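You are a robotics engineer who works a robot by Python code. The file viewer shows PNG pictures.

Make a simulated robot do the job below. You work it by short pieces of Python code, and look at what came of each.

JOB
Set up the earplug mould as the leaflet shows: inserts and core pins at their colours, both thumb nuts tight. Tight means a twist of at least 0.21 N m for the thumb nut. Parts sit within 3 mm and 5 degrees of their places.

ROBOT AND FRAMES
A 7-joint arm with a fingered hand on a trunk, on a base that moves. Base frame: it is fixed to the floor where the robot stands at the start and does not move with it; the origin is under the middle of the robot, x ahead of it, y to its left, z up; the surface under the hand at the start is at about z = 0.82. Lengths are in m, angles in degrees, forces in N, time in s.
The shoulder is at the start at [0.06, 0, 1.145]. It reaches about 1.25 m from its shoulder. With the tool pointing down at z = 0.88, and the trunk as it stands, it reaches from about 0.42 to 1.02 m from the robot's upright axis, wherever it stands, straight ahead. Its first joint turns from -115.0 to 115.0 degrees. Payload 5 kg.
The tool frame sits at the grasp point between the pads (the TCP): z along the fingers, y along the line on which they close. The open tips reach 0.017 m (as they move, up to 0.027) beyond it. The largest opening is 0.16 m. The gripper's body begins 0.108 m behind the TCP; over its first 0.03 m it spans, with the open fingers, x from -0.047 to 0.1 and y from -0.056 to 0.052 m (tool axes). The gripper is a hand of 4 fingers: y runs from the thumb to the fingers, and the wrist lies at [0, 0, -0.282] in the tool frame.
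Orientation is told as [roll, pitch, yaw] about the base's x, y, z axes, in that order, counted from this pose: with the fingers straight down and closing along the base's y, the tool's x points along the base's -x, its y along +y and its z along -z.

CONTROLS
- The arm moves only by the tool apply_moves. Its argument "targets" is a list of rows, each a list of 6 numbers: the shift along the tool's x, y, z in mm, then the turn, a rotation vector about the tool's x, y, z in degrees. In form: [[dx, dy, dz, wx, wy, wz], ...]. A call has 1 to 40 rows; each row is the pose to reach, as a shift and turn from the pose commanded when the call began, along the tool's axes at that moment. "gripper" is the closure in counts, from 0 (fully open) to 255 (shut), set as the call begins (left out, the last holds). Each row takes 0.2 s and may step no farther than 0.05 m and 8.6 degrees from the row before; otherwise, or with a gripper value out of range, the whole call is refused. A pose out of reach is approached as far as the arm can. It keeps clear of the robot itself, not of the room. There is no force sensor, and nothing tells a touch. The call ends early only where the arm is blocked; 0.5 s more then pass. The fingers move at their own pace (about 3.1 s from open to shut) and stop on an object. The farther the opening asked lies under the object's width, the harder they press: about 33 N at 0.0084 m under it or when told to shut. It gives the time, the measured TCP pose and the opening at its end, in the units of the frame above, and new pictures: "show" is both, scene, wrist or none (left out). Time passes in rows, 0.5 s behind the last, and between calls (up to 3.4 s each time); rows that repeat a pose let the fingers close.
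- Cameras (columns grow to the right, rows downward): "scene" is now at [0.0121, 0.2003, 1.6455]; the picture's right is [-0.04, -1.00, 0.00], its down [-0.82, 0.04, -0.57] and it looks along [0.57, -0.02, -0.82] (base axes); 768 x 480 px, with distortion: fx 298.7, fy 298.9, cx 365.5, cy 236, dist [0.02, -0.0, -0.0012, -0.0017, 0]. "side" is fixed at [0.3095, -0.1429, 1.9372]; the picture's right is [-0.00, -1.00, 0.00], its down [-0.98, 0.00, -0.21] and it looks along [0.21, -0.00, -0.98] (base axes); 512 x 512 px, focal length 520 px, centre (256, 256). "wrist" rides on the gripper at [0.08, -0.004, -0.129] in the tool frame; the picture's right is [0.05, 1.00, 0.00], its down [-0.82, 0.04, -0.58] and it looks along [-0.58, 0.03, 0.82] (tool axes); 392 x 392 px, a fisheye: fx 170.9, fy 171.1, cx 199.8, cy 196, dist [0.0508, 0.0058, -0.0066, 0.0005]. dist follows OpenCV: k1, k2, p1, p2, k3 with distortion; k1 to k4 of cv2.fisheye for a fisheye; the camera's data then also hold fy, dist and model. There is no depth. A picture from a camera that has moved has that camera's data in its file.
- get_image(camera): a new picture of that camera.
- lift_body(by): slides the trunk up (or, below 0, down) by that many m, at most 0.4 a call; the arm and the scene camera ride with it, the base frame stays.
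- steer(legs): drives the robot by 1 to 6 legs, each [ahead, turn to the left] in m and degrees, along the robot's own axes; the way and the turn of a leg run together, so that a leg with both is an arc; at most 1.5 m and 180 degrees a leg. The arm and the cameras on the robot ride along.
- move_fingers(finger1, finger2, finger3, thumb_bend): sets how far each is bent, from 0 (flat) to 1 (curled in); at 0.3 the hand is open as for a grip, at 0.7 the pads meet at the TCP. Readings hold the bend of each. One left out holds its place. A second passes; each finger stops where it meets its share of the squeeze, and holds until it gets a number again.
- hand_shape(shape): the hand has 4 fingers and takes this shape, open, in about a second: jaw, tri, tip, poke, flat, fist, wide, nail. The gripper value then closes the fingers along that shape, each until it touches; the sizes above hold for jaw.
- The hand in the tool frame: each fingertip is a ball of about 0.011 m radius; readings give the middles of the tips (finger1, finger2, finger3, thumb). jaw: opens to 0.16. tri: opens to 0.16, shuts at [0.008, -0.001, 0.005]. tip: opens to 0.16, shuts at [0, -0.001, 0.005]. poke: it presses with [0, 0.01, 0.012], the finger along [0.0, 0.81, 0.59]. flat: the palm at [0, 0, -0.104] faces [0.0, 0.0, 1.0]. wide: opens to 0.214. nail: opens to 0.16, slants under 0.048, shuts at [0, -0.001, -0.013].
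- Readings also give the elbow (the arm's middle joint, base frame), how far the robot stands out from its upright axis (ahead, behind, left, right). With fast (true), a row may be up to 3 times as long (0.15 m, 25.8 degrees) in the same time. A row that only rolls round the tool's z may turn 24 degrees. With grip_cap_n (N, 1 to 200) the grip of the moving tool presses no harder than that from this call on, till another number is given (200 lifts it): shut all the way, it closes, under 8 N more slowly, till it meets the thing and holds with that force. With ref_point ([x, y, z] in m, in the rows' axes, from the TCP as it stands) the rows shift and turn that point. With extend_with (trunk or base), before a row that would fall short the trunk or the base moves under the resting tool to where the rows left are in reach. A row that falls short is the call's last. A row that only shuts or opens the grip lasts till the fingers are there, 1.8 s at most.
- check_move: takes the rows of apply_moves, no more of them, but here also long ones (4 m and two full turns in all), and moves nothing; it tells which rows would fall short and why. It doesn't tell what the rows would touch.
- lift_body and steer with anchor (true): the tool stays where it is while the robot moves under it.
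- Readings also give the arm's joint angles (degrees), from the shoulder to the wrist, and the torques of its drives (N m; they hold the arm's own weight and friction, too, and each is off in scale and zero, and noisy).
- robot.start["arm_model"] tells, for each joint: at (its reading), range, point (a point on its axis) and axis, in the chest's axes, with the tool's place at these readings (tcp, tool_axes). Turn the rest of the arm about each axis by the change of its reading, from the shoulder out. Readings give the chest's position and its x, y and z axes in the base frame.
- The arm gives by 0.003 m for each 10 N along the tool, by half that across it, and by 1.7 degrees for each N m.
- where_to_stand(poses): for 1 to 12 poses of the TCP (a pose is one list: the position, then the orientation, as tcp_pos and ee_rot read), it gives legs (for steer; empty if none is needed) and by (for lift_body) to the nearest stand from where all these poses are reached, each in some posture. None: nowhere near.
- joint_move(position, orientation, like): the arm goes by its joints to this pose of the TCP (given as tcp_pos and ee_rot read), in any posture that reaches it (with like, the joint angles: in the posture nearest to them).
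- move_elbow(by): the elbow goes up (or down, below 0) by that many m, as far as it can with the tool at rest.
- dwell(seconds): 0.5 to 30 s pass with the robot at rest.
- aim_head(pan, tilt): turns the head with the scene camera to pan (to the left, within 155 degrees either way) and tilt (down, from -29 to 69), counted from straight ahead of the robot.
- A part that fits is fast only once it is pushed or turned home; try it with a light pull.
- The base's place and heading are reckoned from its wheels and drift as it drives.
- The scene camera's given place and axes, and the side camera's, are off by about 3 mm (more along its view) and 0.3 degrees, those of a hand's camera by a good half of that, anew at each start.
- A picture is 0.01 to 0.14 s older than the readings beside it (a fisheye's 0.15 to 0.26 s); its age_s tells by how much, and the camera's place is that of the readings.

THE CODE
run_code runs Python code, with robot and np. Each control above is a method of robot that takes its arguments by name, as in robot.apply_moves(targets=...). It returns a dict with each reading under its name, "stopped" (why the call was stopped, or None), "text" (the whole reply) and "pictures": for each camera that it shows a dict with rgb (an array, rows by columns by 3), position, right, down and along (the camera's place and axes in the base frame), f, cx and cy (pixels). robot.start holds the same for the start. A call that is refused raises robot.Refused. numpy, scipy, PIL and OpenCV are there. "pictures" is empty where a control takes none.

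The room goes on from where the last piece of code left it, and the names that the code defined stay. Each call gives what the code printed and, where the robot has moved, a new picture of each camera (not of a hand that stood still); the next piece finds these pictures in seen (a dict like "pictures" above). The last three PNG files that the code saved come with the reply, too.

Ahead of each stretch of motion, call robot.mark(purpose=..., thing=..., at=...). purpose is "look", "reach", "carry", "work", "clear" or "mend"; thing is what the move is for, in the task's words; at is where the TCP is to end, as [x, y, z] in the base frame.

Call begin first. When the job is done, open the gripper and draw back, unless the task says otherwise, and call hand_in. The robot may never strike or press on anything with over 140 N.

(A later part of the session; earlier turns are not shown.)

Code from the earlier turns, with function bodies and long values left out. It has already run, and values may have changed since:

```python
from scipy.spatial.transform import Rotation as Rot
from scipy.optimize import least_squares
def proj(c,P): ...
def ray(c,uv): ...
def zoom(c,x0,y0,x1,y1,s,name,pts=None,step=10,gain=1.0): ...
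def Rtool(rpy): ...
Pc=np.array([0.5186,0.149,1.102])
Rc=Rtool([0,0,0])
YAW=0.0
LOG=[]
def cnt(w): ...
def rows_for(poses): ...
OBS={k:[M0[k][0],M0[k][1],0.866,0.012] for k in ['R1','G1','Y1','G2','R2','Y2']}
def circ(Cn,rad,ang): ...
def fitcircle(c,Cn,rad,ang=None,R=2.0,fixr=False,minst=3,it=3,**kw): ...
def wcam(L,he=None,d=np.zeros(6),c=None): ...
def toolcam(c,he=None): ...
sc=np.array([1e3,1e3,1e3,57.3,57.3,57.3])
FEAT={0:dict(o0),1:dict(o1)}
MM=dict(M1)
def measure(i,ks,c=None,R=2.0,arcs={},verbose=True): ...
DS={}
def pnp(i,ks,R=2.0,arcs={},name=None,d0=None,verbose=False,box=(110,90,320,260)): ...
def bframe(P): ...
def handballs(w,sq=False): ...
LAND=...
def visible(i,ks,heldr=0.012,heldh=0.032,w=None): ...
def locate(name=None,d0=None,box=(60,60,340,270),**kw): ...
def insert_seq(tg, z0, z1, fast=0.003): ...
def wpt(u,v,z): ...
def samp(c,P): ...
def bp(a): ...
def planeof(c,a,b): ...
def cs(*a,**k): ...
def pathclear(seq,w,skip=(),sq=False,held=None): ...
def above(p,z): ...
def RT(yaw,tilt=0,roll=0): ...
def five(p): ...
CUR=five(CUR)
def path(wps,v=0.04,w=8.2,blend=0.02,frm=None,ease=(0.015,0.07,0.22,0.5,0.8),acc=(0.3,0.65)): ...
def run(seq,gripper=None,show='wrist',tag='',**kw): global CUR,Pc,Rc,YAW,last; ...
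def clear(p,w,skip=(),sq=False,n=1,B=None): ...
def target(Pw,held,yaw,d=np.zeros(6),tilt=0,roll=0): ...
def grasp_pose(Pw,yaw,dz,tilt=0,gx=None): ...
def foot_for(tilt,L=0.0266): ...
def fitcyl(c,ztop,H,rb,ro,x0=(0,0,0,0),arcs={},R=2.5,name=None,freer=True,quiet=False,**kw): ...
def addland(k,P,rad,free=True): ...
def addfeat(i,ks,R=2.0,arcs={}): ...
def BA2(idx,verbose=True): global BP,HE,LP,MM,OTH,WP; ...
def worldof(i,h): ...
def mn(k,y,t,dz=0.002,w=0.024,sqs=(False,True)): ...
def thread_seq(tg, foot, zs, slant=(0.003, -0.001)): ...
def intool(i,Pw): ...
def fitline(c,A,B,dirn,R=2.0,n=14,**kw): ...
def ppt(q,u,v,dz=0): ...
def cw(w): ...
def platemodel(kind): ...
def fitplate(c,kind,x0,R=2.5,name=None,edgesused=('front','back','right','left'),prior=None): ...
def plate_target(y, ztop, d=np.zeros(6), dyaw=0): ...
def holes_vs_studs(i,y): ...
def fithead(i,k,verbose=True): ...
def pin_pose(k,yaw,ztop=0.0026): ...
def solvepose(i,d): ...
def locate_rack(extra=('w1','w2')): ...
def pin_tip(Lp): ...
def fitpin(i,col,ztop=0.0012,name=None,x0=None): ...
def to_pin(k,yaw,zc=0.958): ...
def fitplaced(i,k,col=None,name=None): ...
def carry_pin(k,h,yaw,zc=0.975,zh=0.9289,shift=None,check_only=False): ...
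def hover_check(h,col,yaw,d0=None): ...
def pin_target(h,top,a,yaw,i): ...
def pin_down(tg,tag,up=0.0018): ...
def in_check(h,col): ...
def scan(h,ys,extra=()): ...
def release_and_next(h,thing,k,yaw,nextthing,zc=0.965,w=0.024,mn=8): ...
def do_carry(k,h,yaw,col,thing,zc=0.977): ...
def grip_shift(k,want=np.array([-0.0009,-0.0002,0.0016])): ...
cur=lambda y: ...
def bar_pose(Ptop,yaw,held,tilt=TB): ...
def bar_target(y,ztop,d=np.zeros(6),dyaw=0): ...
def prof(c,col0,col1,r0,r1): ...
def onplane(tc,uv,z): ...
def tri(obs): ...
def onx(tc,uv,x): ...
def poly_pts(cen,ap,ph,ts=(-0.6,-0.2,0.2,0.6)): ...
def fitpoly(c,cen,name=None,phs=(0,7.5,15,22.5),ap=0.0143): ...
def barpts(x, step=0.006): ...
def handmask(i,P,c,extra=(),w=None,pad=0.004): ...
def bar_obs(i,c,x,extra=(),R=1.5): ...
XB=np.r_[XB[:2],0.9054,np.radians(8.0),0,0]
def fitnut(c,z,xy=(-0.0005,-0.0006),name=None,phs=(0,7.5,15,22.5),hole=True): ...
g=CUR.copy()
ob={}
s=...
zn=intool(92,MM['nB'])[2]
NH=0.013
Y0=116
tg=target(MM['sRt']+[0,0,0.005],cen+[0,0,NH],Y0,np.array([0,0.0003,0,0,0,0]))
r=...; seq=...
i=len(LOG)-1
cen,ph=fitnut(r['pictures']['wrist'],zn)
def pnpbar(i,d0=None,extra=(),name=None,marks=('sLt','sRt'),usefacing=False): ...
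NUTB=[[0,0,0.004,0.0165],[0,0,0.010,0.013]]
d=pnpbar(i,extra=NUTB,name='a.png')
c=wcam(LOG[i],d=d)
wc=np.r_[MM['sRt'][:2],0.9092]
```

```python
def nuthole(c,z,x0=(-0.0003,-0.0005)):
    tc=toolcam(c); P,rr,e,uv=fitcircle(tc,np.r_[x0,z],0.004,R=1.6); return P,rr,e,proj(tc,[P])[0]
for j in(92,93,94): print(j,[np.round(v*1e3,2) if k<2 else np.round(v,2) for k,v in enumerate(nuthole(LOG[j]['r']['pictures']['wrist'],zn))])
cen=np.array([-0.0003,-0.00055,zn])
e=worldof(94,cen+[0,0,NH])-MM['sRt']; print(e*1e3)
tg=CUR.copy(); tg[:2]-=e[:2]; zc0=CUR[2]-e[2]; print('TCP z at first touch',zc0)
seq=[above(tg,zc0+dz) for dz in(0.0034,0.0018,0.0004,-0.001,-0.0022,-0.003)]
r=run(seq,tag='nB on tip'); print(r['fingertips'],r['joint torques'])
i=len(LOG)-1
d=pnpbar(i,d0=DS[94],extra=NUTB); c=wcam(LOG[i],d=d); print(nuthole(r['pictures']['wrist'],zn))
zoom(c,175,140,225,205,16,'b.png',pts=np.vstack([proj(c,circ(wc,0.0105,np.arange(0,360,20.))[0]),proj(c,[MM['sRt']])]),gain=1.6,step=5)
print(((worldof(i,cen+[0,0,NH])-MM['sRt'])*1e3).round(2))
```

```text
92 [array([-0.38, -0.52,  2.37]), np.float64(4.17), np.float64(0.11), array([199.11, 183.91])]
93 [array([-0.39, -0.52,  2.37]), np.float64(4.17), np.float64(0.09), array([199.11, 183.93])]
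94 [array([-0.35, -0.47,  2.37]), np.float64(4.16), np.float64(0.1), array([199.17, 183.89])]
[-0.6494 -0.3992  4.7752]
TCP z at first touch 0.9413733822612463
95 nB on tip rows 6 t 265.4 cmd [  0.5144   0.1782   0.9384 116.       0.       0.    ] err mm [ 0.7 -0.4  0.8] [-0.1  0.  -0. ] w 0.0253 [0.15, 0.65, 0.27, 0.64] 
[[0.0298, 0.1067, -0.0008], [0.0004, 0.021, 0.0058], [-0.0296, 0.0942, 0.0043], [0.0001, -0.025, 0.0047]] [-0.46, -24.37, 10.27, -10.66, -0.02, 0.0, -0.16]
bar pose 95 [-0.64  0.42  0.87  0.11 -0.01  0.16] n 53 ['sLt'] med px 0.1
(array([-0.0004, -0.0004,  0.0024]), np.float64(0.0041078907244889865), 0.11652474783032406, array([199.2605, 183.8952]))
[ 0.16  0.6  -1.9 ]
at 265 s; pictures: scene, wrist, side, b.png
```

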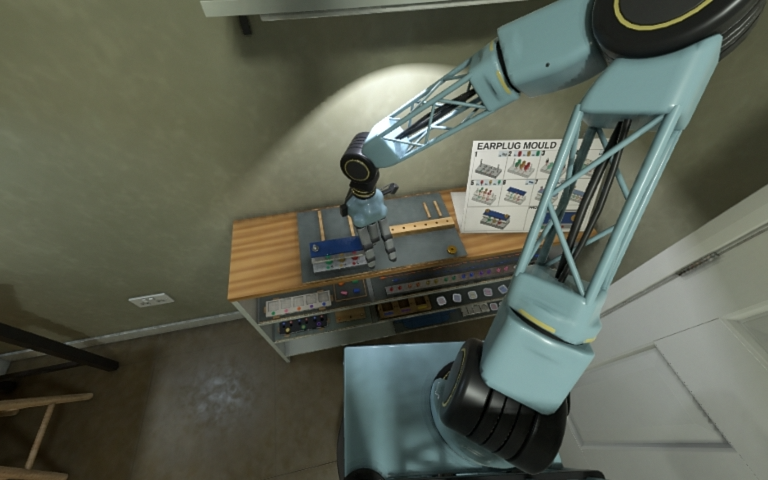

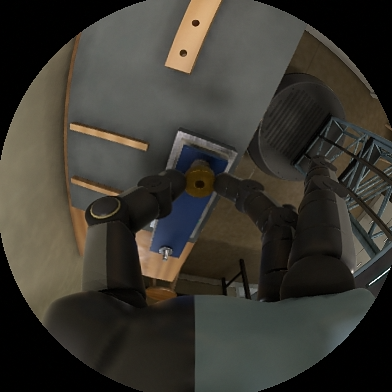

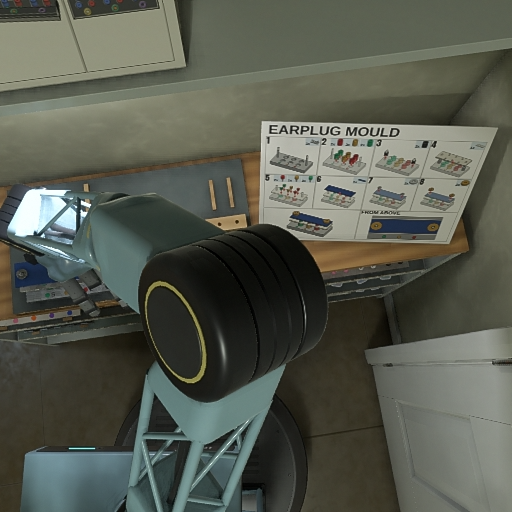

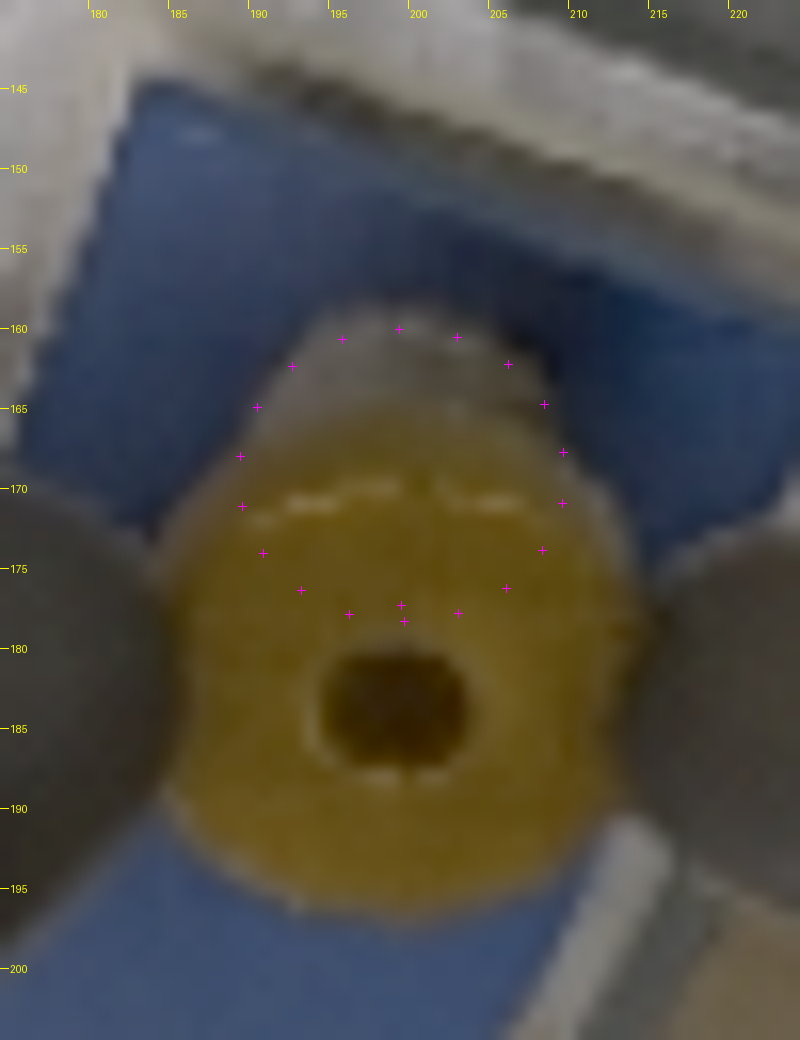

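```python
tg=CUR.copy(); tg[1]-=0.0004; tg[0]-=0.0001
seq=[above(tg,CUR[2]-dz) for dz in(0.001,0.002,0.0026)]
r=run(seq,tag='nB push'); print(r['fingertips'],r['joint torques'])
i=len(LOG)-1
d=pnpbar(i,d0=DS[95],extra=NUTB); c=wcam(LOG[i],d=d); print(nuthole(r['pictures']['wrist'],zn))
zoom(c,175,140,225,205,16,'b.png',pts=np.vstack([proj(c,circ(wc,0.0105,np.arange(0,360,20.))[0]),proj(c,[MM['sRt']])]),gain=1.6,step=5)
print(((worldof(i,cen+[0,0,NH])-MM['sRt'])*1e3).round(2))
```

```text
96 nB push rows 3 t 266.3 cmd [  0.5143   0.1778   0.9358 116.       0.       0.    ] err mm [ 1.  -0.8  0.8] [-0.   0.1 -0. ] w 0.0248 [0.15, 0.65, 0.27, 0.64] 
[[0.0298, 0.1067, -0.0008], [0.0004, 0.021, 0.0058], [-0.0303, 0.0945, 0.006], [0.0001, -0.025, 0.0047]] [0.82, -25.68, 10.93, -9.52, 0.06, 0.2, -0.23]
bar pose 96 [-0.52  0.46  0.44  0.08 -0.02  0.16] n 54 ['sLt'] med px 0.11
(array([-0.0001, -0.0006,  0.0024]), np.float64(0.004193535667632299), 0.10032629134342651, array([199.0371, 183.6272]))
[ 0.18  0.24 -4.93]
at 266 s; pictures: scene, wrist, side, b.png
```

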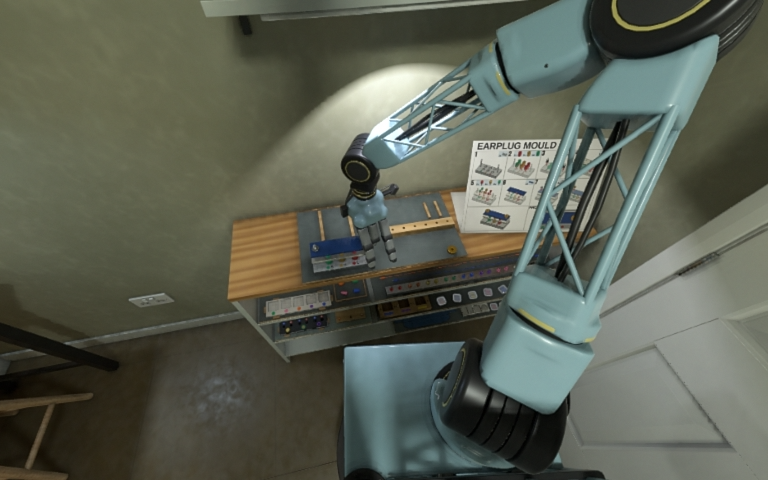

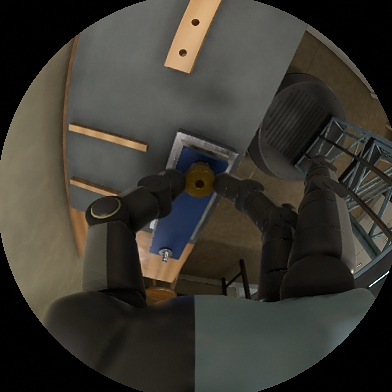

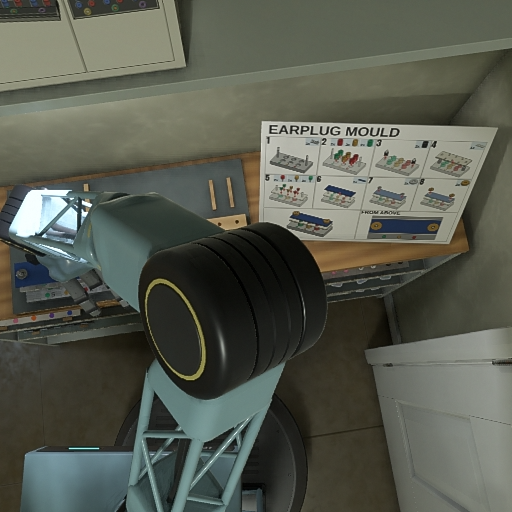

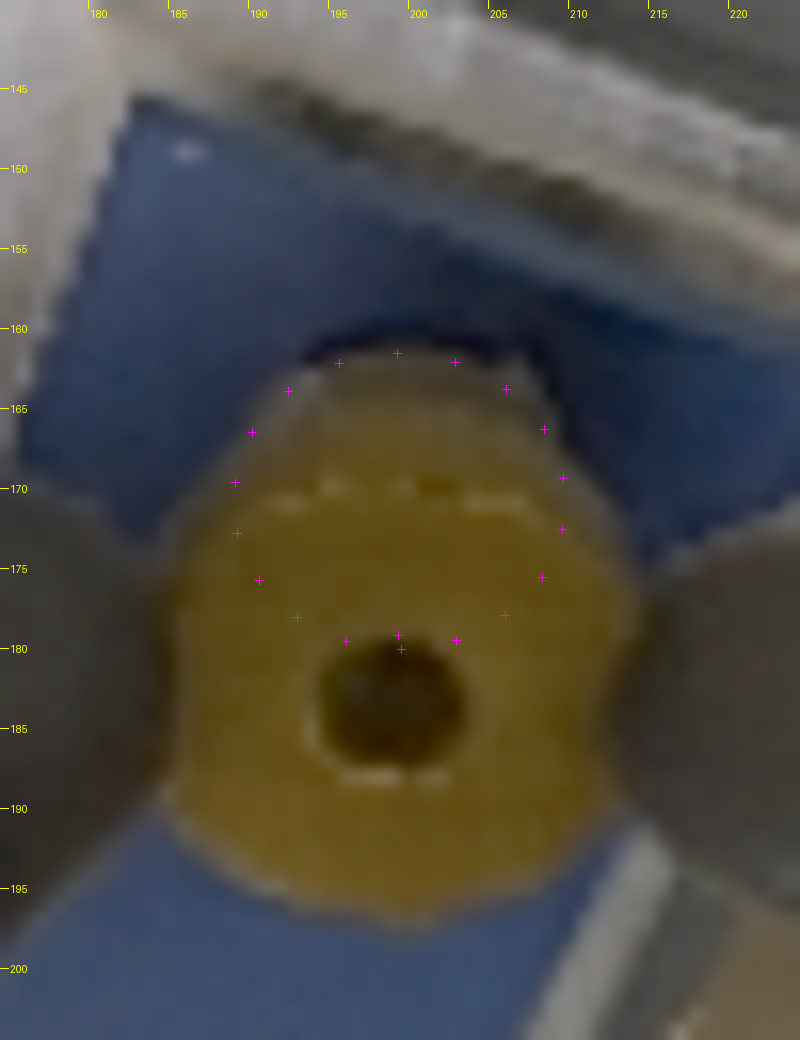

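```python
def nut_state(tag_name='b.png',z=None,stud='sRt',d0=None):
    i=len(LOG)-1; r=LOG[i]['r']; print(r['fingertips'],'tq',r['joint torques'],'j',r['joint angles'])
    d=pnpbar(i,d0=DS.get(i-1) if d0 is None else d0,extra=NUTB); c=wcam(LOG[i],d=d)
    P,rr,e,uv=nuthole(r['pictures']['wrist'],zn if z is None else z); print('hole px',uv.round(2),'r',round(rr*1e3,2),'e',round(e,2))
    # the nut's top centre lies on the stud's axis: closest point of the ray
    rv=ray(c,uv[None])[0]; t=(MM[stud][:2]-c['position'][:2])@rv[:2]/(rv[:2]@rv[:2]); X=c['position']+t*rv
    print('nut top z on stud axis',round(X[2],4),'side miss mm',round(np.linalg.norm(X[:2]-MM[stud][:2])*1e3,2),'| by hand',worldof(i,P).round(4))
    wc=np.r_[MM[stud][:2],0.9092]
    if tag_name: zoom(c,170,145,230,210,15,tag_name,pts=np.vstack([proj(c,circ(wc,0.0105,np.arange(0,360,30.))[0]),proj(c,[MM[stud]]),uv]),gain=1.6,step=5)
    return X[2]
seq=[above(CUR,CUR[2]-dz) for dz in(0.0012,0.0025,0.0035)]
r=run(seq,tag='nB push'); nut_state()
```

```text
97 nB push rows 3 t 267.2 cmd [  0.5143   0.1778   0.9323 116.       0.       0.    ] err mm [ 2.3  0.3 -0.5] [-0.   0.1 -0. ] w 0.0248 [0.15, 0.65, 0.27, 0.64] 
[[0.0298, 0.1067, -0.0008], [0.0004, 0.021, 0.0058], [-0.0303, 0.0945, 0.006], [0.0001, -0.025, 0.0047]] tq [0.38, -25.1, 11.36, -9.49, -0.09, 0.13, -0.2] j [29.4, 37.8, 61.8, 128.7, -51.0, 44.1, -137.8]
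bar pose 97 [-0.44 -0.14  0.2   0.01  0.04  0.03] n 56 ['sLt'] med px 0.07
hole px [199.06 183.62] r 4.19 e 0.09
nut top z on stud axis 0.929 side miss mm 0.06 | by hand [0.5144 0.178  0.9301]
at 267 s; pictures: scene, wrist, side, b.png
```

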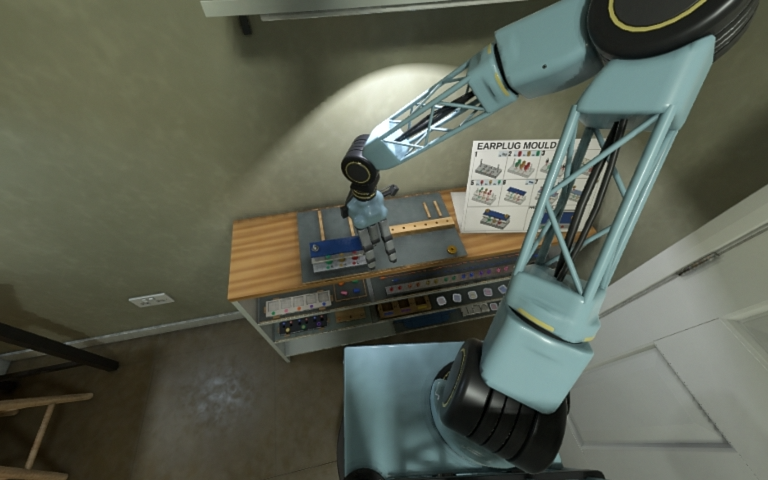

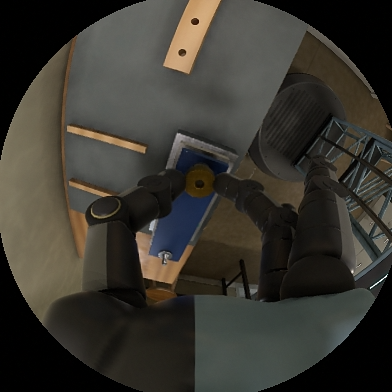

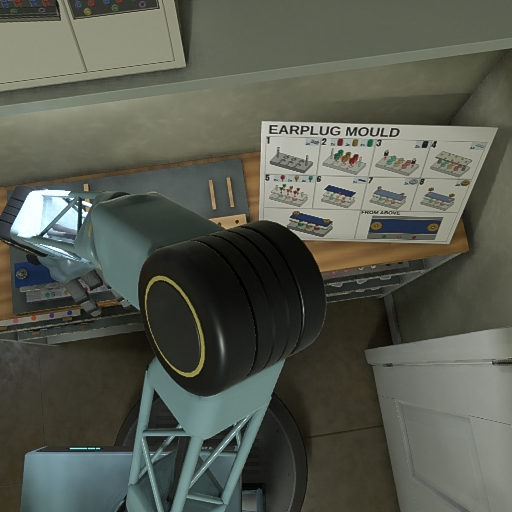

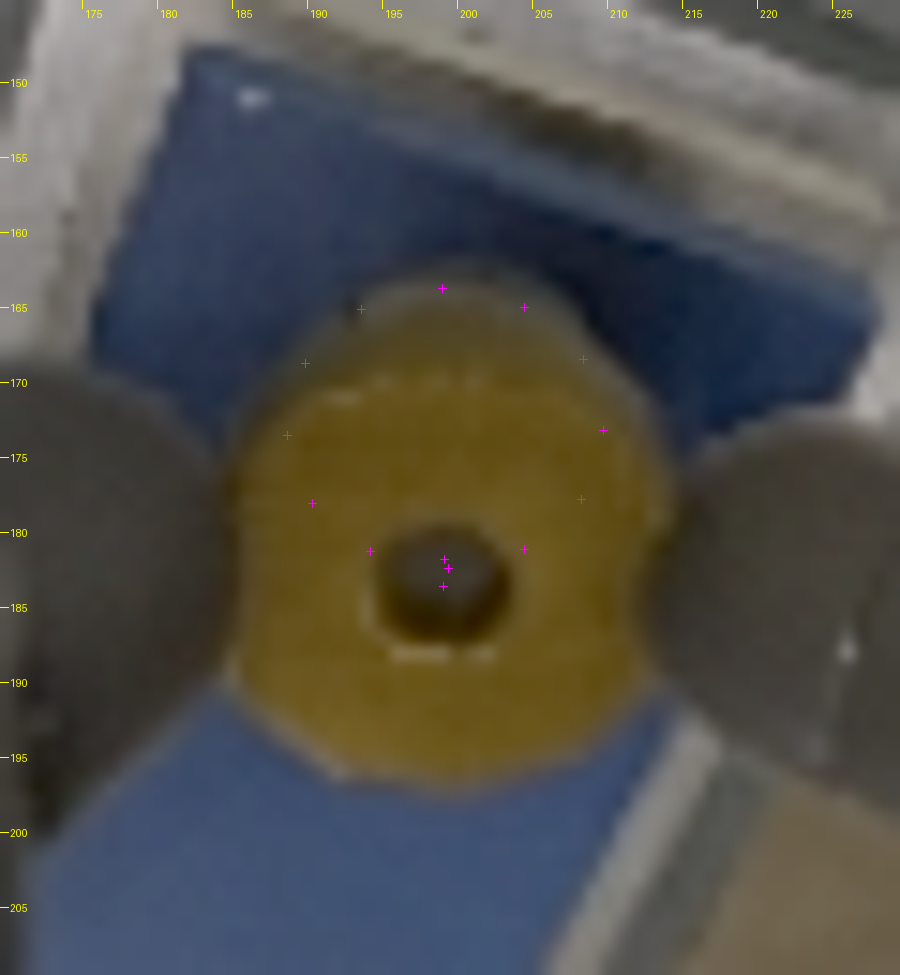

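```python
tg=CUR.copy(); tg[:2]+=[-0.0001,0.0002]
seq=[above(tg,CUR[2]-dz) for dz in(0.0015,0.0033,0.005,0.006)]
r=run(seq,tag='nB push'); nut_state()
```

```text
98 nB push rows 4 t 268.3 cmd [  0.5142   0.178    0.9263 116.       0.       0.    ] err mm [ 0.4 -0.1  3.7] [-0.1 -0.  -0. ] w 0.0249 [0.15, 0.65, 0.27, 0.64] 
[[0.0298, 0.1067, -0.0008], [0.0003, 0.0215, 0.0047], [-0.0303, 0.0945, 0.006], [0.0001, -0.025, 0.0047]] tq [0.57, -23.39, 9.3, -8.14, 0.2, -0.06, -0.29] j [29.0, 38.0, 61.4, 128.8, -51.5, 43.8, -137.4]
bar pose 98 [-0.85  0.22  2.45  0.04  0.09  0.25] n 58 ['sLt', 'sRt'] med px 0.08
hole px [198.67 184.54] r 3.93 e 0.16
nut top z on stud axis 0.928 side miss mm 0.23 | by hand [0.5137 0.1795 0.9264]
at 268 s; pictures: scene, wrist, side, b.png
```

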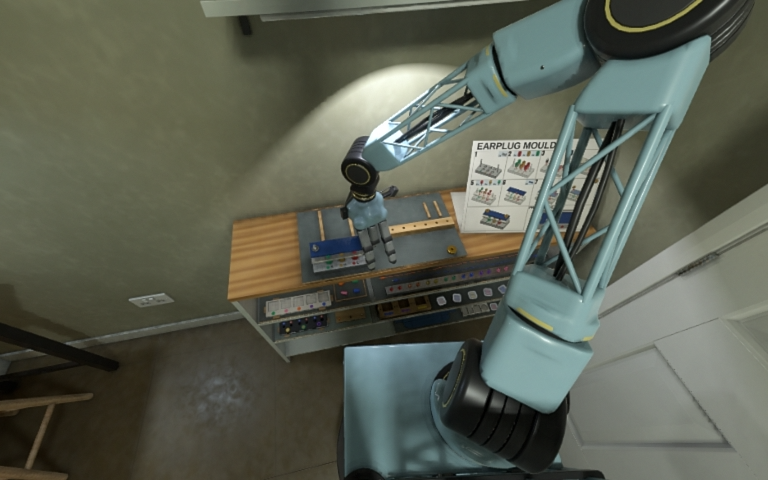

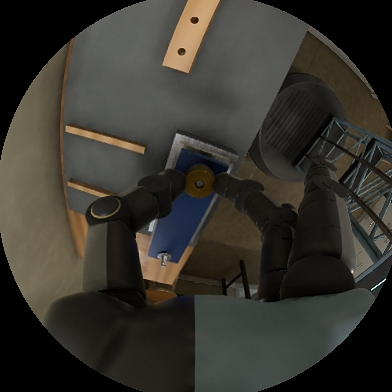

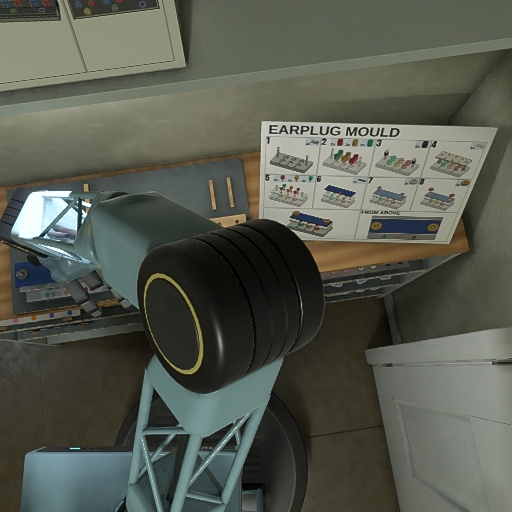

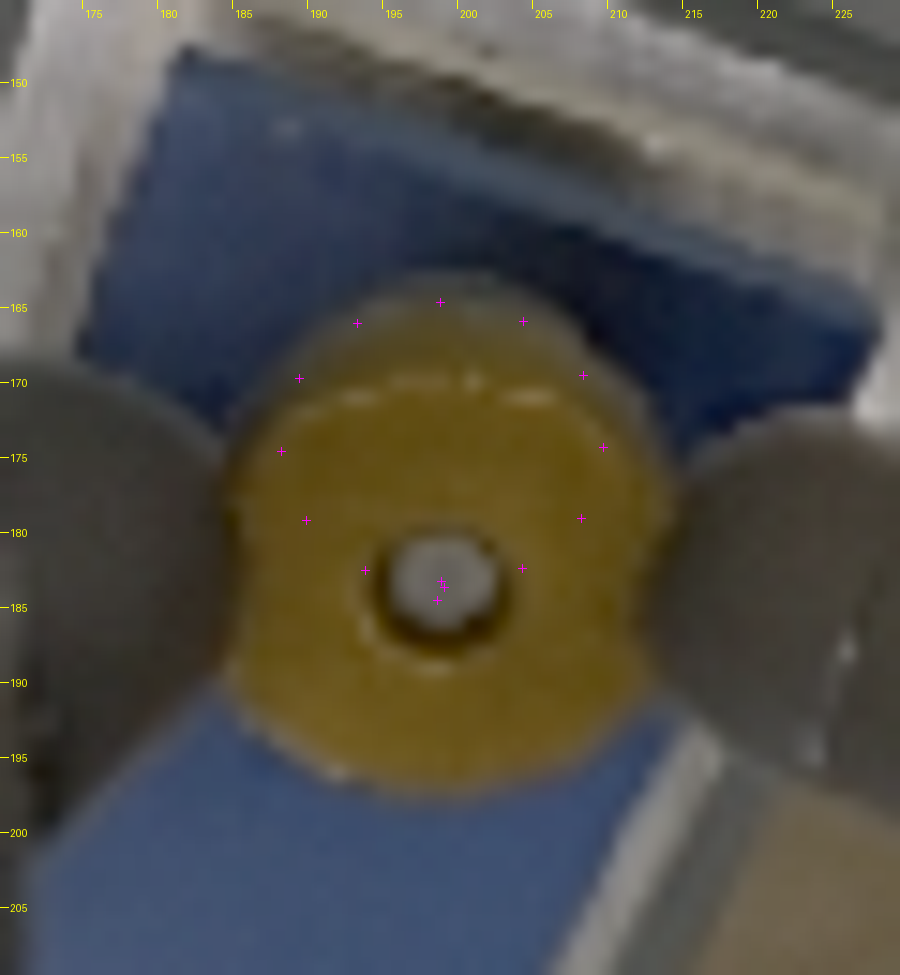

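```python
def turn(deg,ref=(0,0),gripper=None,tag='',step=24.,hold=0,**kw):
    """roll about the tool's z (positive = clockwise from above) through the point ref"""
    global Pc,Rc,YAW,CUR,last
    n=int(np.ceil(abs(deg)/step-1e-9))+1; st=np.ones(n); st[0]=st[-1]=0.5
    if n<=2: st=np.ones(n)
    angs=np.cumsum(st)/st.sum()*deg
    rows=[[0,0,0,0,0,0]]*hold+[[0,0,0,0,0,float(a)] for a in angs]
    a=dict(targets=rows,show='wrist',**kw); rp=np.r_[ref,0.]
    if np.any(rp): a['ref_point']=[float(v) for v in rp]
    if gripper is not None: a['gripper']=int(gripper)
    r=robot.apply_moves(**a); last=r
    Rn=Rc@Rot.from_rotvec([0,0,np.radians(deg)]).as_matrix(); Pc=Pc+Rc@rp-Rn@rp; Rc=Rn
    CUR=np.r_[Pc,CUR[3]-deg,0,0]; YAW=CUR[3]
    LOG.append(dict(tag=tag,P=Pc.copy(),R=Rc.copy(),yaw=YAW,r=r))
    print(len(LOG)-1,tag,'rows',len(rows),'t',r['time_s'],'cmd',CUR,'err mm',np.round(1000*(np.array(r['tcp_pos'])-Pc),1),np.degrees(Rot.from_matrix(Rtool(r['ee_rot'])@Rc.T).as_rotvec()).round(1),'w',r['grip_width'],r['bend'],'STOP '+str(r['stopped']) if r['stopped'] else '')
    return r
print(robot.check_move(targets=[[0,0,0,0,0,a] for a in range(24,361,24)])['text'])
robot.mark(purpose='work',thing='thumb nut',at=[round(float(x),4) for x in CUR[:3]])
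try:
    r=turn(360,ref=(-0.0003,-0.0006),tag='turn R1')
except robot.Refused as e:
    print('refused',e); r=turn(360,tag='turn R1')
nut_state(d0=np.array([0,0,0.001,0,0,0])); print(r['elbow'],r["joints allow a turn about the tool's z of"])
```

```text
every row is in reach
fingertips at the last pose, as now bent (base frame): [[0.432, 0.104, 0.928], [0.496, 0.169, 0.922], [0.418, 0.164, 0.922], [0.538, 0.189, 0.923]]
99 turn R1 rows 16 t 272.2 cmd [   0.5142    0.178     0.9263 -244.        0.        0.    ] err mm [0.7 0.3 1.7] [ 0.  -0.1 -0.2] w 0.026 [0.15, 0.65, 0.27, 0.64] 
[[0.0298, 0.1067, -0.0008], [0.0003, 0.0215, 0.0047], [-0.0303, 0.0945, 0.006], [0.0001, -0.025, 0.0047]] tq [-0.65, -24.35, -1.73, -10.13, 0.17, 0.22, -0.19] j [-45.5, 24.4, -27.9, 129.0, 22.2, 31.0, 154.7]
bar pose 99 [-0.24 -0.33  1.86  0.23  0.12  0.7 ] n 57 ['sLt', 'sRt'] med px 0.08
hole px [199.26 184.44] r 2.94 e 0.04
nut top z on stud axis 0.926 side miss mm 0.04 | by hand [0.5139 0.1786 0.9258]
[0.2423, 0.1567, 1.5831] [60.0, -360.0]
at 272 s; pictures: scene, wrist, side, b.png
```

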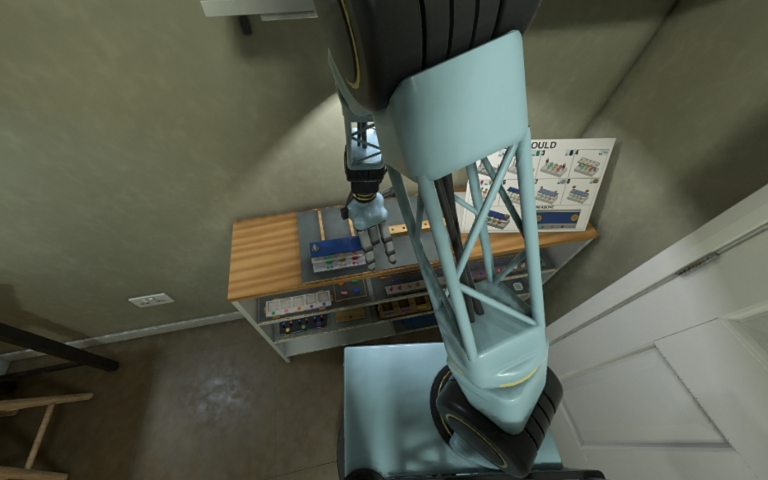

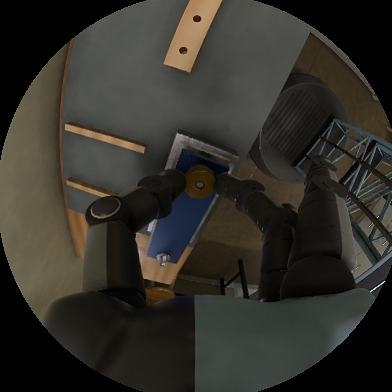

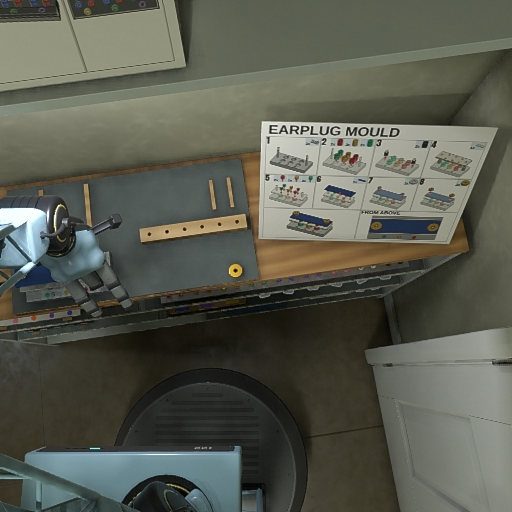

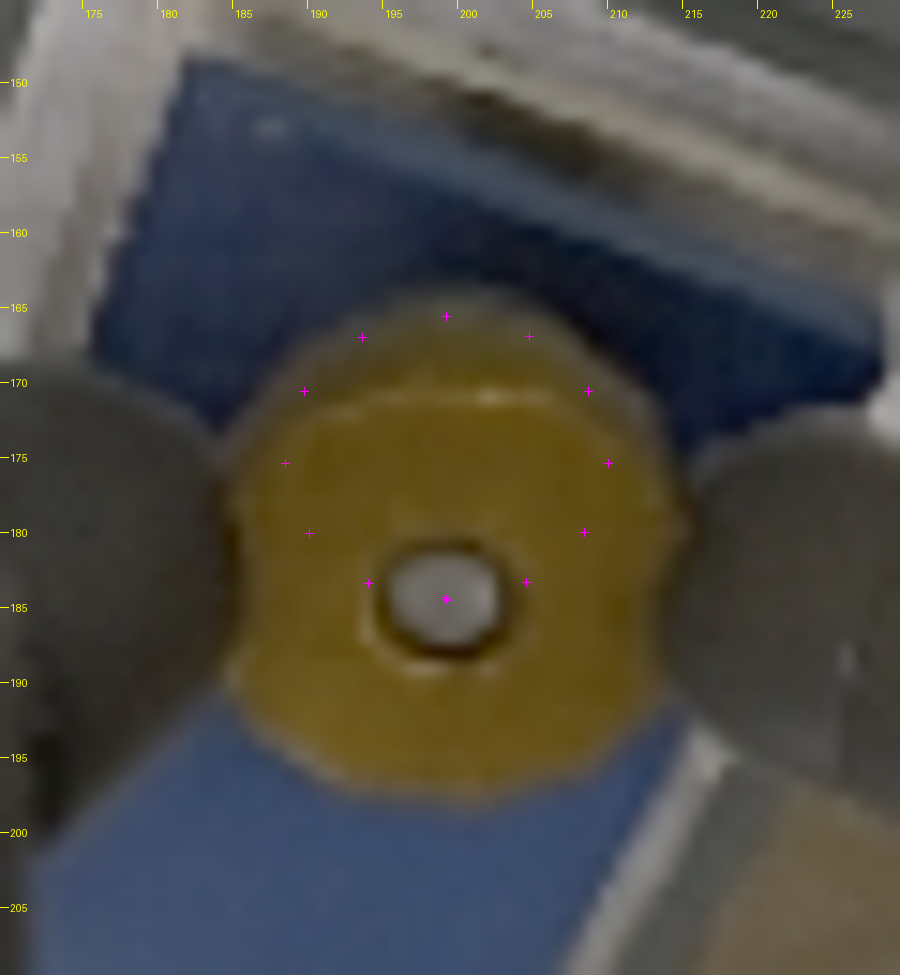

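```python
def rollrows(deg,step=24.):
    n=int(np.ceil(abs(deg)/step-1e-9))+1; st=np.ones(n)
    if n>2: st[0]=st[-1]=0.5
    return np.cumsum(st)/st.sum()*deg
def stroke(deg,shift=(0,0,0),ref=(-0.0002,-0.0005),gripper=None,hold=0,tag='',step=24.,after=0,**kw):
    """optional world shift, hold rows, then a roll about the tool's z through ref"""
    global Pc,Rc,YAW,CUR,last
    sh=Rc.T@np.array(shift,float)*1e3
    rows=[[*map(float,sh),0,0,0]]*hold+[[*map(float,sh),0,0,float(a)] for a in (rollrows(deg,step) if deg else [])]
    rows+=[rows[-1]]*after
    rp=np.r_[ref,0.]; a=dict(targets=rows,show='wrist',ref_point=[float(v) for v in rp],**kw)
    if gripper is not None: a['gripper']=int(gripper)
    r=robot.apply_moves(**a); last=r
    Rn=Rc@Rot.from_rotvec([0,0,np.radians(deg)]).as_matrix(); Pc=Pc+np.array(shift)+Rc@rp-Rn@rp; Rc=Rn
    CUR=np.r_[Pc,CUR[3]-deg,0,0]; YAW=CUR[3]
    LOG.append(dict(tag=tag,P=Pc.copy(),R=Rc.copy(),yaw=YAW,r=r))
    print(len(LOG)-1,tag,'rows',len(rows),'t',r['time_s'],'cmd',CUR,'err mm',np.round(1000*(np.array(r['tcp_pos'])-Pc),1),np.degrees(Rot.from_matrix(Rtool(r['ee_rot'])@Rc.T).as_rotvec()).round(1),'w',r['grip_width'],r['bend'],'tq',r['joint torques'],'STOP '+str(r['stopped']) if r['stopped'] else '')
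    return r
robot.mark(purpose='work',thing='thumb nut',at=[round(float(x),4) for x in CUR[:3]])
r=stroke(-352,gripper=cnt(0.038),hold=2,tag='back R1')
i=len(LOG)-1; d=pnpbar(i,extra=NUTB,marks=('sLt','sRt')); c=wcam(LOG[i],d=d)
def nut_world(i,stud,z0,name=None):
    c=wcam(LOG[i],d=DS[i]); cost,x,uv=fitpoly(c,np.r_[MM[stud][:2],z0],ap=0.0143)
    uvc=proj(c,[np.r_[x[:2]/1e3,z0]])[0]; rv=ray(c,uvc[None])[0]; t=(MM[stud][:2]-c['position'][:2])@rv[:2]/(rv[:2]@rv[:2]); X=c['position']+t*rv
    print('nut top z',X[2].round(4),'miss',round(np.linalg.norm(X[:2]-MM[stud][:2])*1e3,2),'ap',x[2].round(2),'flat normal',(x[3]%30).round(1),'hand yaw mod 30',round(CUR[3]%30,1),'nut in tool',(intool(i,X)*1e3).round(2),'cost',round(cost,2))
    if name: zoom(c,170,150,230,210,15,name,pts=np.vstack([uv,proj(c,[MM[stud]]),uvc]),gain=1.6,step=5)
    return X,x[3]%30
X,ph=nut_world(i,'sRt',0.9262,'b.png')
```

```text
100 back R1 rows 18 t 277.4 cmd [  0.5142   0.178    0.9263 108.       0.       0.    ] err mm [0.8 0.8 0.5] [-0.3 -0.2  0.4] w 0.0395 [0.01, 0.6, 0.02, 0.6] tq [1.03, -24.95, 9.97, -9.36, 0.1, 0.26, -0.21] 
bar pose 100 [-0.24  0.08 -1.23 -0.03 -0.02  0.23] n 65 ['sLt', 'sRt'] med px 0.1
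nut top z 0.9265 miss 0.31 ap 14.56 flat normal 21.2 hand yaw mod 30 18.0 nut in tool [-0.36  0.12 -1.46] cost 0.41
at 277 s; pictures: scene, wrist, side, b.png
```

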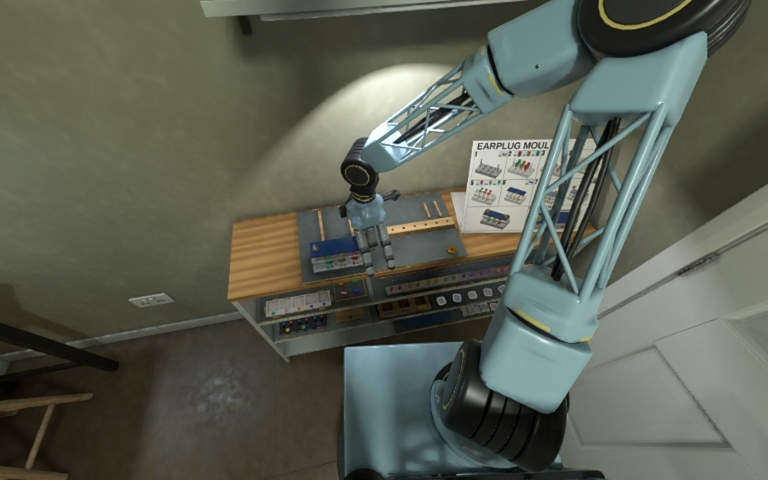

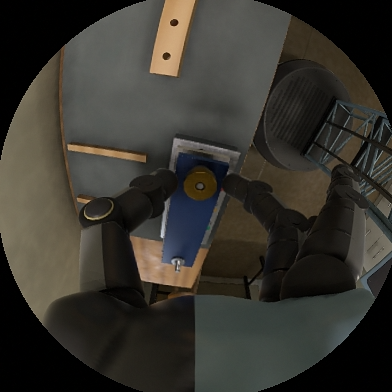

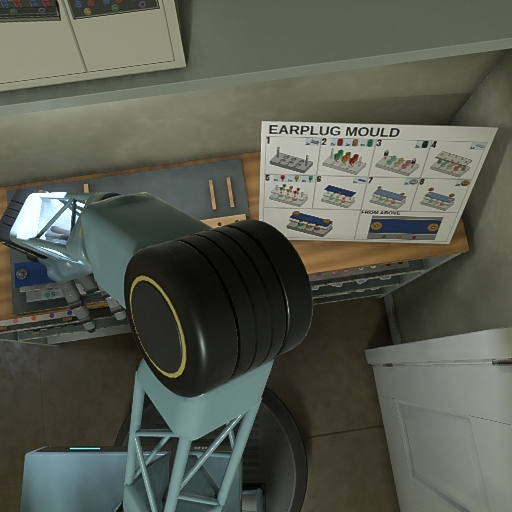

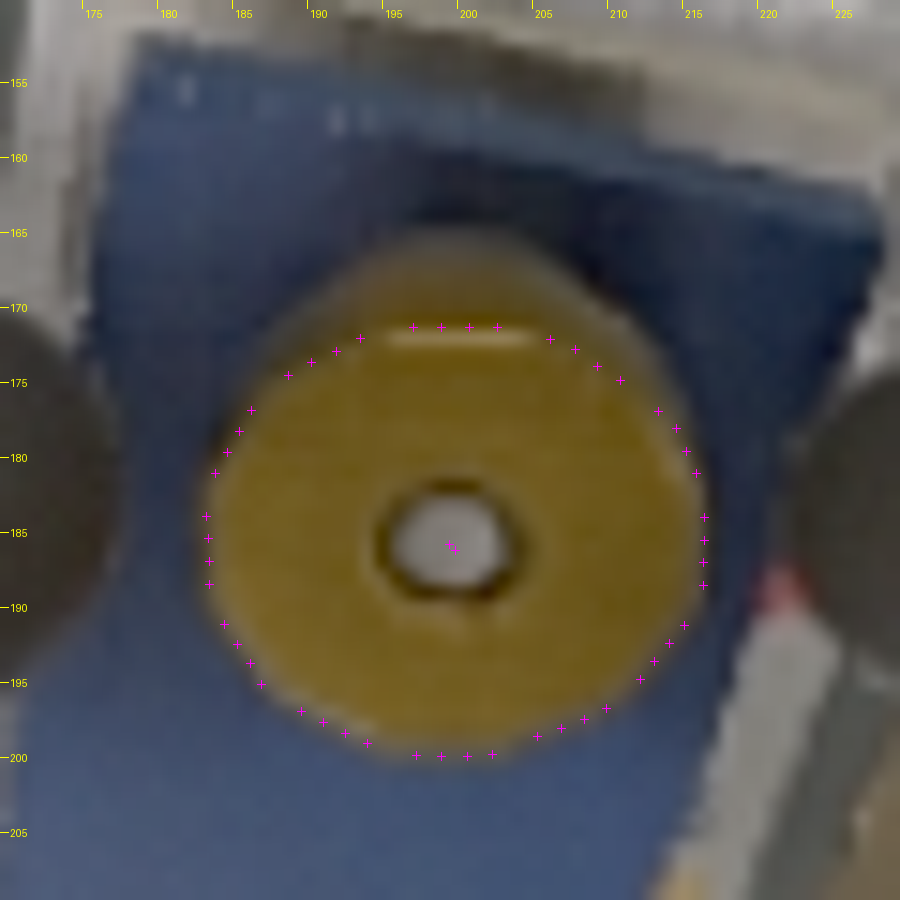

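```python
PITCH=0.0013
def screw(deg,shift=(0,0,0),ref=(-0.0002,-0.0003),gripper=None,hold=0,tag='',step=24.,pitch=None,after=0,**kw):
    global Pc,Rc,YAW,CUR,last
    pitch=PITCH if pitch is None else pitch
    sh=Rc.T@np.array(shift,float)*1e3
    rows=[[*map(float,sh),0,0,0]]*hold+[[float(sh[0]),float(sh[1]),float(sh[2]+1e3*pitch*a/360),0,0,float(a)] for a in rollrows(deg,step)]
    rows+=[rows[-1]]*after
    rp=np.r_[ref,0.]; a=dict(targets=rows,show='wrist',ref_point=[float(v) for v in rp],**kw)
    if gripper is not None: a['gripper']=int(gripper)
    r=robot.apply_moves(**a); last=r
    Rn=Rc@Rot.from_rotvec([0,0,np.radians(deg)]).as_matrix(); Pc=Pc+np.array(shift)+Rc@rp-Rn@rp+Rc[:,2]*pitch*deg/360; Rc=Rn
    CUR=np.r_[Pc,CUR[3]-deg,0,0]; YAW=CUR[3]
    LOG.append(dict(tag=tag,P=Pc.copy(),R=Rc.copy(),yaw=YAW,r=r))
    print(len(LOG)-1,tag,'rows',len(rows),'t',r['time_s'],'cmd',CUR,'err mm',np.round(1000*(np.array(r['tcp_pos'])-Pc),1),np.degrees(Rot.from_matrix(Rtool(r['ee_rot'])@Rc.T).as_rotvec()).round(1),'w',r['grip_width'],r['bend'],'tq',r['joint torques'],'STOP '+str(r['stopped']) if r['stopped'] else '')
    return r
try:
    r=screw(360,shift=(0,0,0.0003),gripper=cnt(0.016),hold=3,tag='turn R2',grip_cap_n=10)
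except robot.Refused as e:
    print('refused',e)
    r=screw(360,shift=(0,0,0.0003),gripper=cnt(0.016),hold=3,tag='turn R2',grip_cap_n=10,fast=True)
nut_state(d0=np.zeros(6))
```

```text
101 turn R2 rows 19 t 283.0 cmd [   0.5142    0.178     0.9253 -252.        0.        0.    ] err mm [0.8 0.1 0. ] [ 0.   0.2 -0.2] w 0.026 [0.26, 0.65, 0.26, 0.63] tq [0.04, -26.8, -2.77, -11.13, -0.05, -0.05, -0.2] 
[[0.0306, 0.0953, 0.005], [0.0001, 0.0223, 0.0064], [-0.0297, 0.0948, 0.0052], [0.0006, -0.0248, 0.0032]] tq [0.04, -26.8, -2.77, -11.13, -0.05, -0.05, -0.2] j [-48.0, 25.3, -30.8, 128.9, 25.1, 31.5, 159.9]
bar pose 101 [-0.5   0.1  -0.08  0.05  0.01  0.05] n 60 ['sLt', 'sRt'] med px 0.08
hole px [199.27 184.47] r 3.77 e 0.26
nut top z on stud axis 0.9239 side miss mm 0.04 | by hand [0.5137 0.1791 0.9228]
at 283 s; pictures: scene, wrist, side, b.png
```

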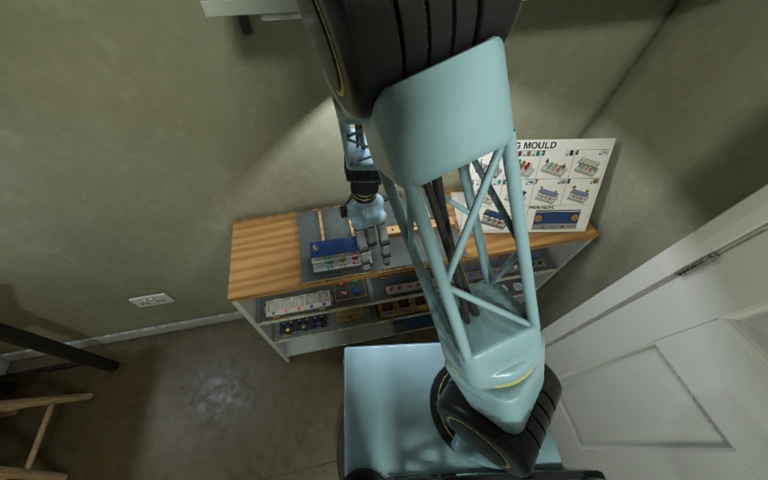

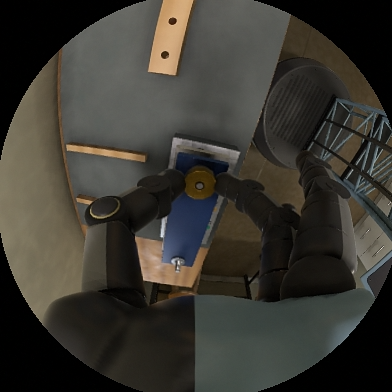

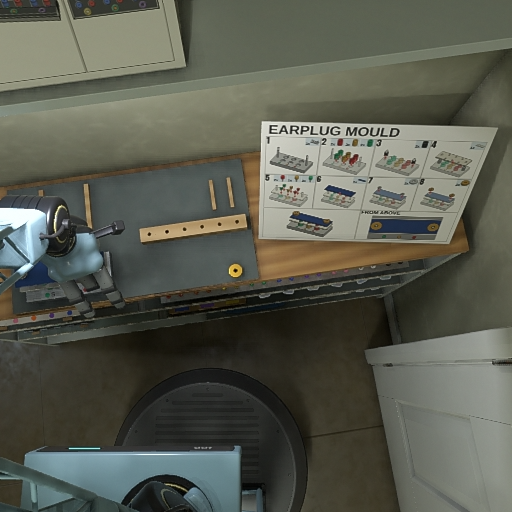

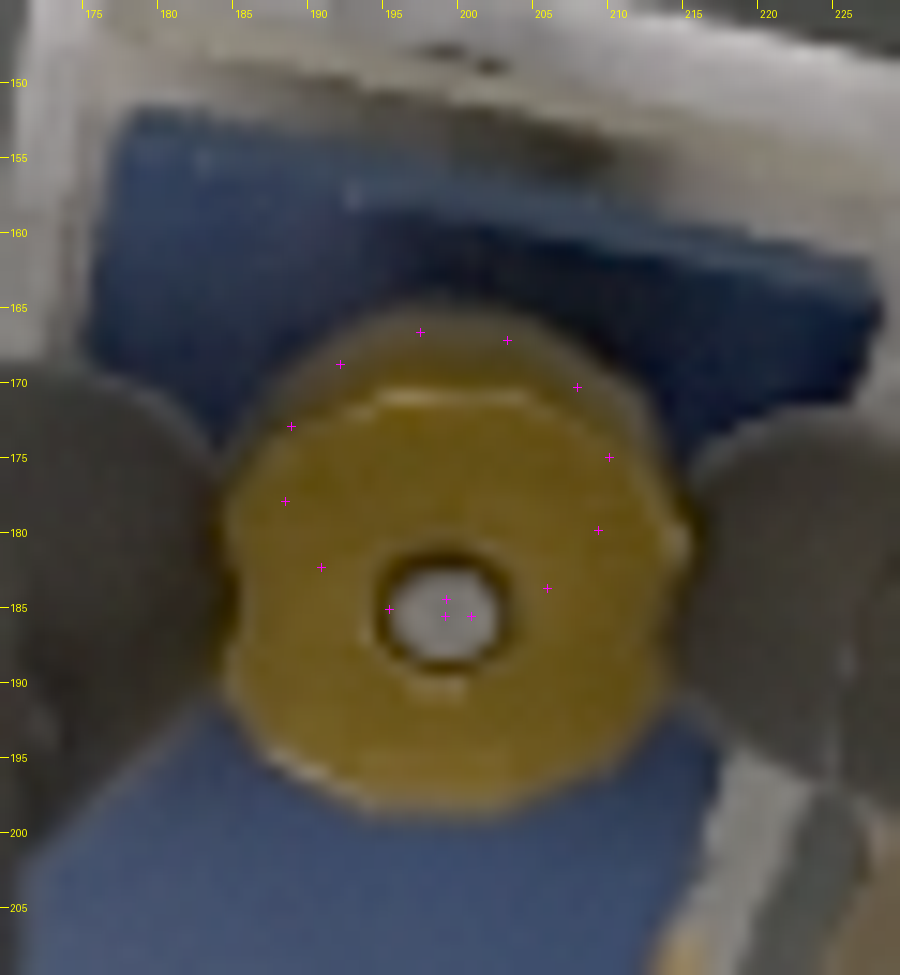

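```python
PITCH=0.00125
r=stroke(-363,gripper=cnt(0.038),hold=2,ref=(-0.0002,-0.0003),tag='back R2')
i=len(LOG)-1; d=pnpbar(i,extra=NUTB,marks=('sLt','sRt'))
X,ph=nut_world(i,'sRt',0.9252,'a.png')
e=intool(i,X); sh=LOG[i]['R']@(e-np.array([-0.0002,-0.0003,-0.0012])); print(sh*1e3)
sh=np.clip(sh*[0.6,0.6,1],-0.001,0.001)
r=screw(360,shift=sh,gripper=cnt(0.016),hold=3,tag='turn R3',grip_cap_n=10)
nut_state(d0=np.zeros(6))
```

```text
102 back R2 rows 19 t 288.9 cmd [  0.5142   0.178    0.9253 111.       0.       0.    ] err mm [ 2.3 -0.5  0.2] [ 0.1 -0.2  0.1] w 0.04 [0.01, 0.6, 0.02, 0.6] tq [0.0, -25.1, 10.15, -9.03, 0.08, 0.21, -0.17] 
bar pose 102 [-0.23 -0.07  0.63  0.03 -0.03  0.11] n 62 ['sLt', 'sRt'] med px 0.1
nut top z 0.9252 miss 0.17 ap 14.53 flat normal 18.4 hand yaw mod 30 21.0 nut in tool [-0.52 -0.07  0.73] cost 0.44
[-0.331   0.2188 -1.9301]
103 turn R3 rows 19 t 293.4 cmd [   0.514     0.1781    0.923  -249.        0.        0.    ] err mm [1.  0.7 0.4] [ 0.   0.  -0.2] w 0.0266 [0.27, 0.65, 0.26, 0.63] tq [0.15, -25.77, -1.39, -9.36, 0.07, 0.55, -0.2] 
[[0.0291, 0.0957, 0.0033], [0.0001, 0.0208, 0.0051], [-0.0306, 0.0951, 0.0046], [-0.0003, -0.0247, 0.0041]] tq [0.15, -25.77, -1.39, -9.36, 0.07, 0.55, -0.2] j [-47.8, 25.5, -30.5, 129.0, 24.9, 31.2, 157.3]
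bar pose 103 [-0.57 -0.26  1.37 -0.11  0.09  0.1 ] n 48 ['sRt'] med px 0.13
hole px [199.38 184.74] r 3.78 e 0.19
nut top z on stud axis 0.9234 side miss mm 0.49 | by hand [0.5132 0.1791 0.922 ]
at 293 s; pictures: scene, wrist, side, a.png, b.png
```

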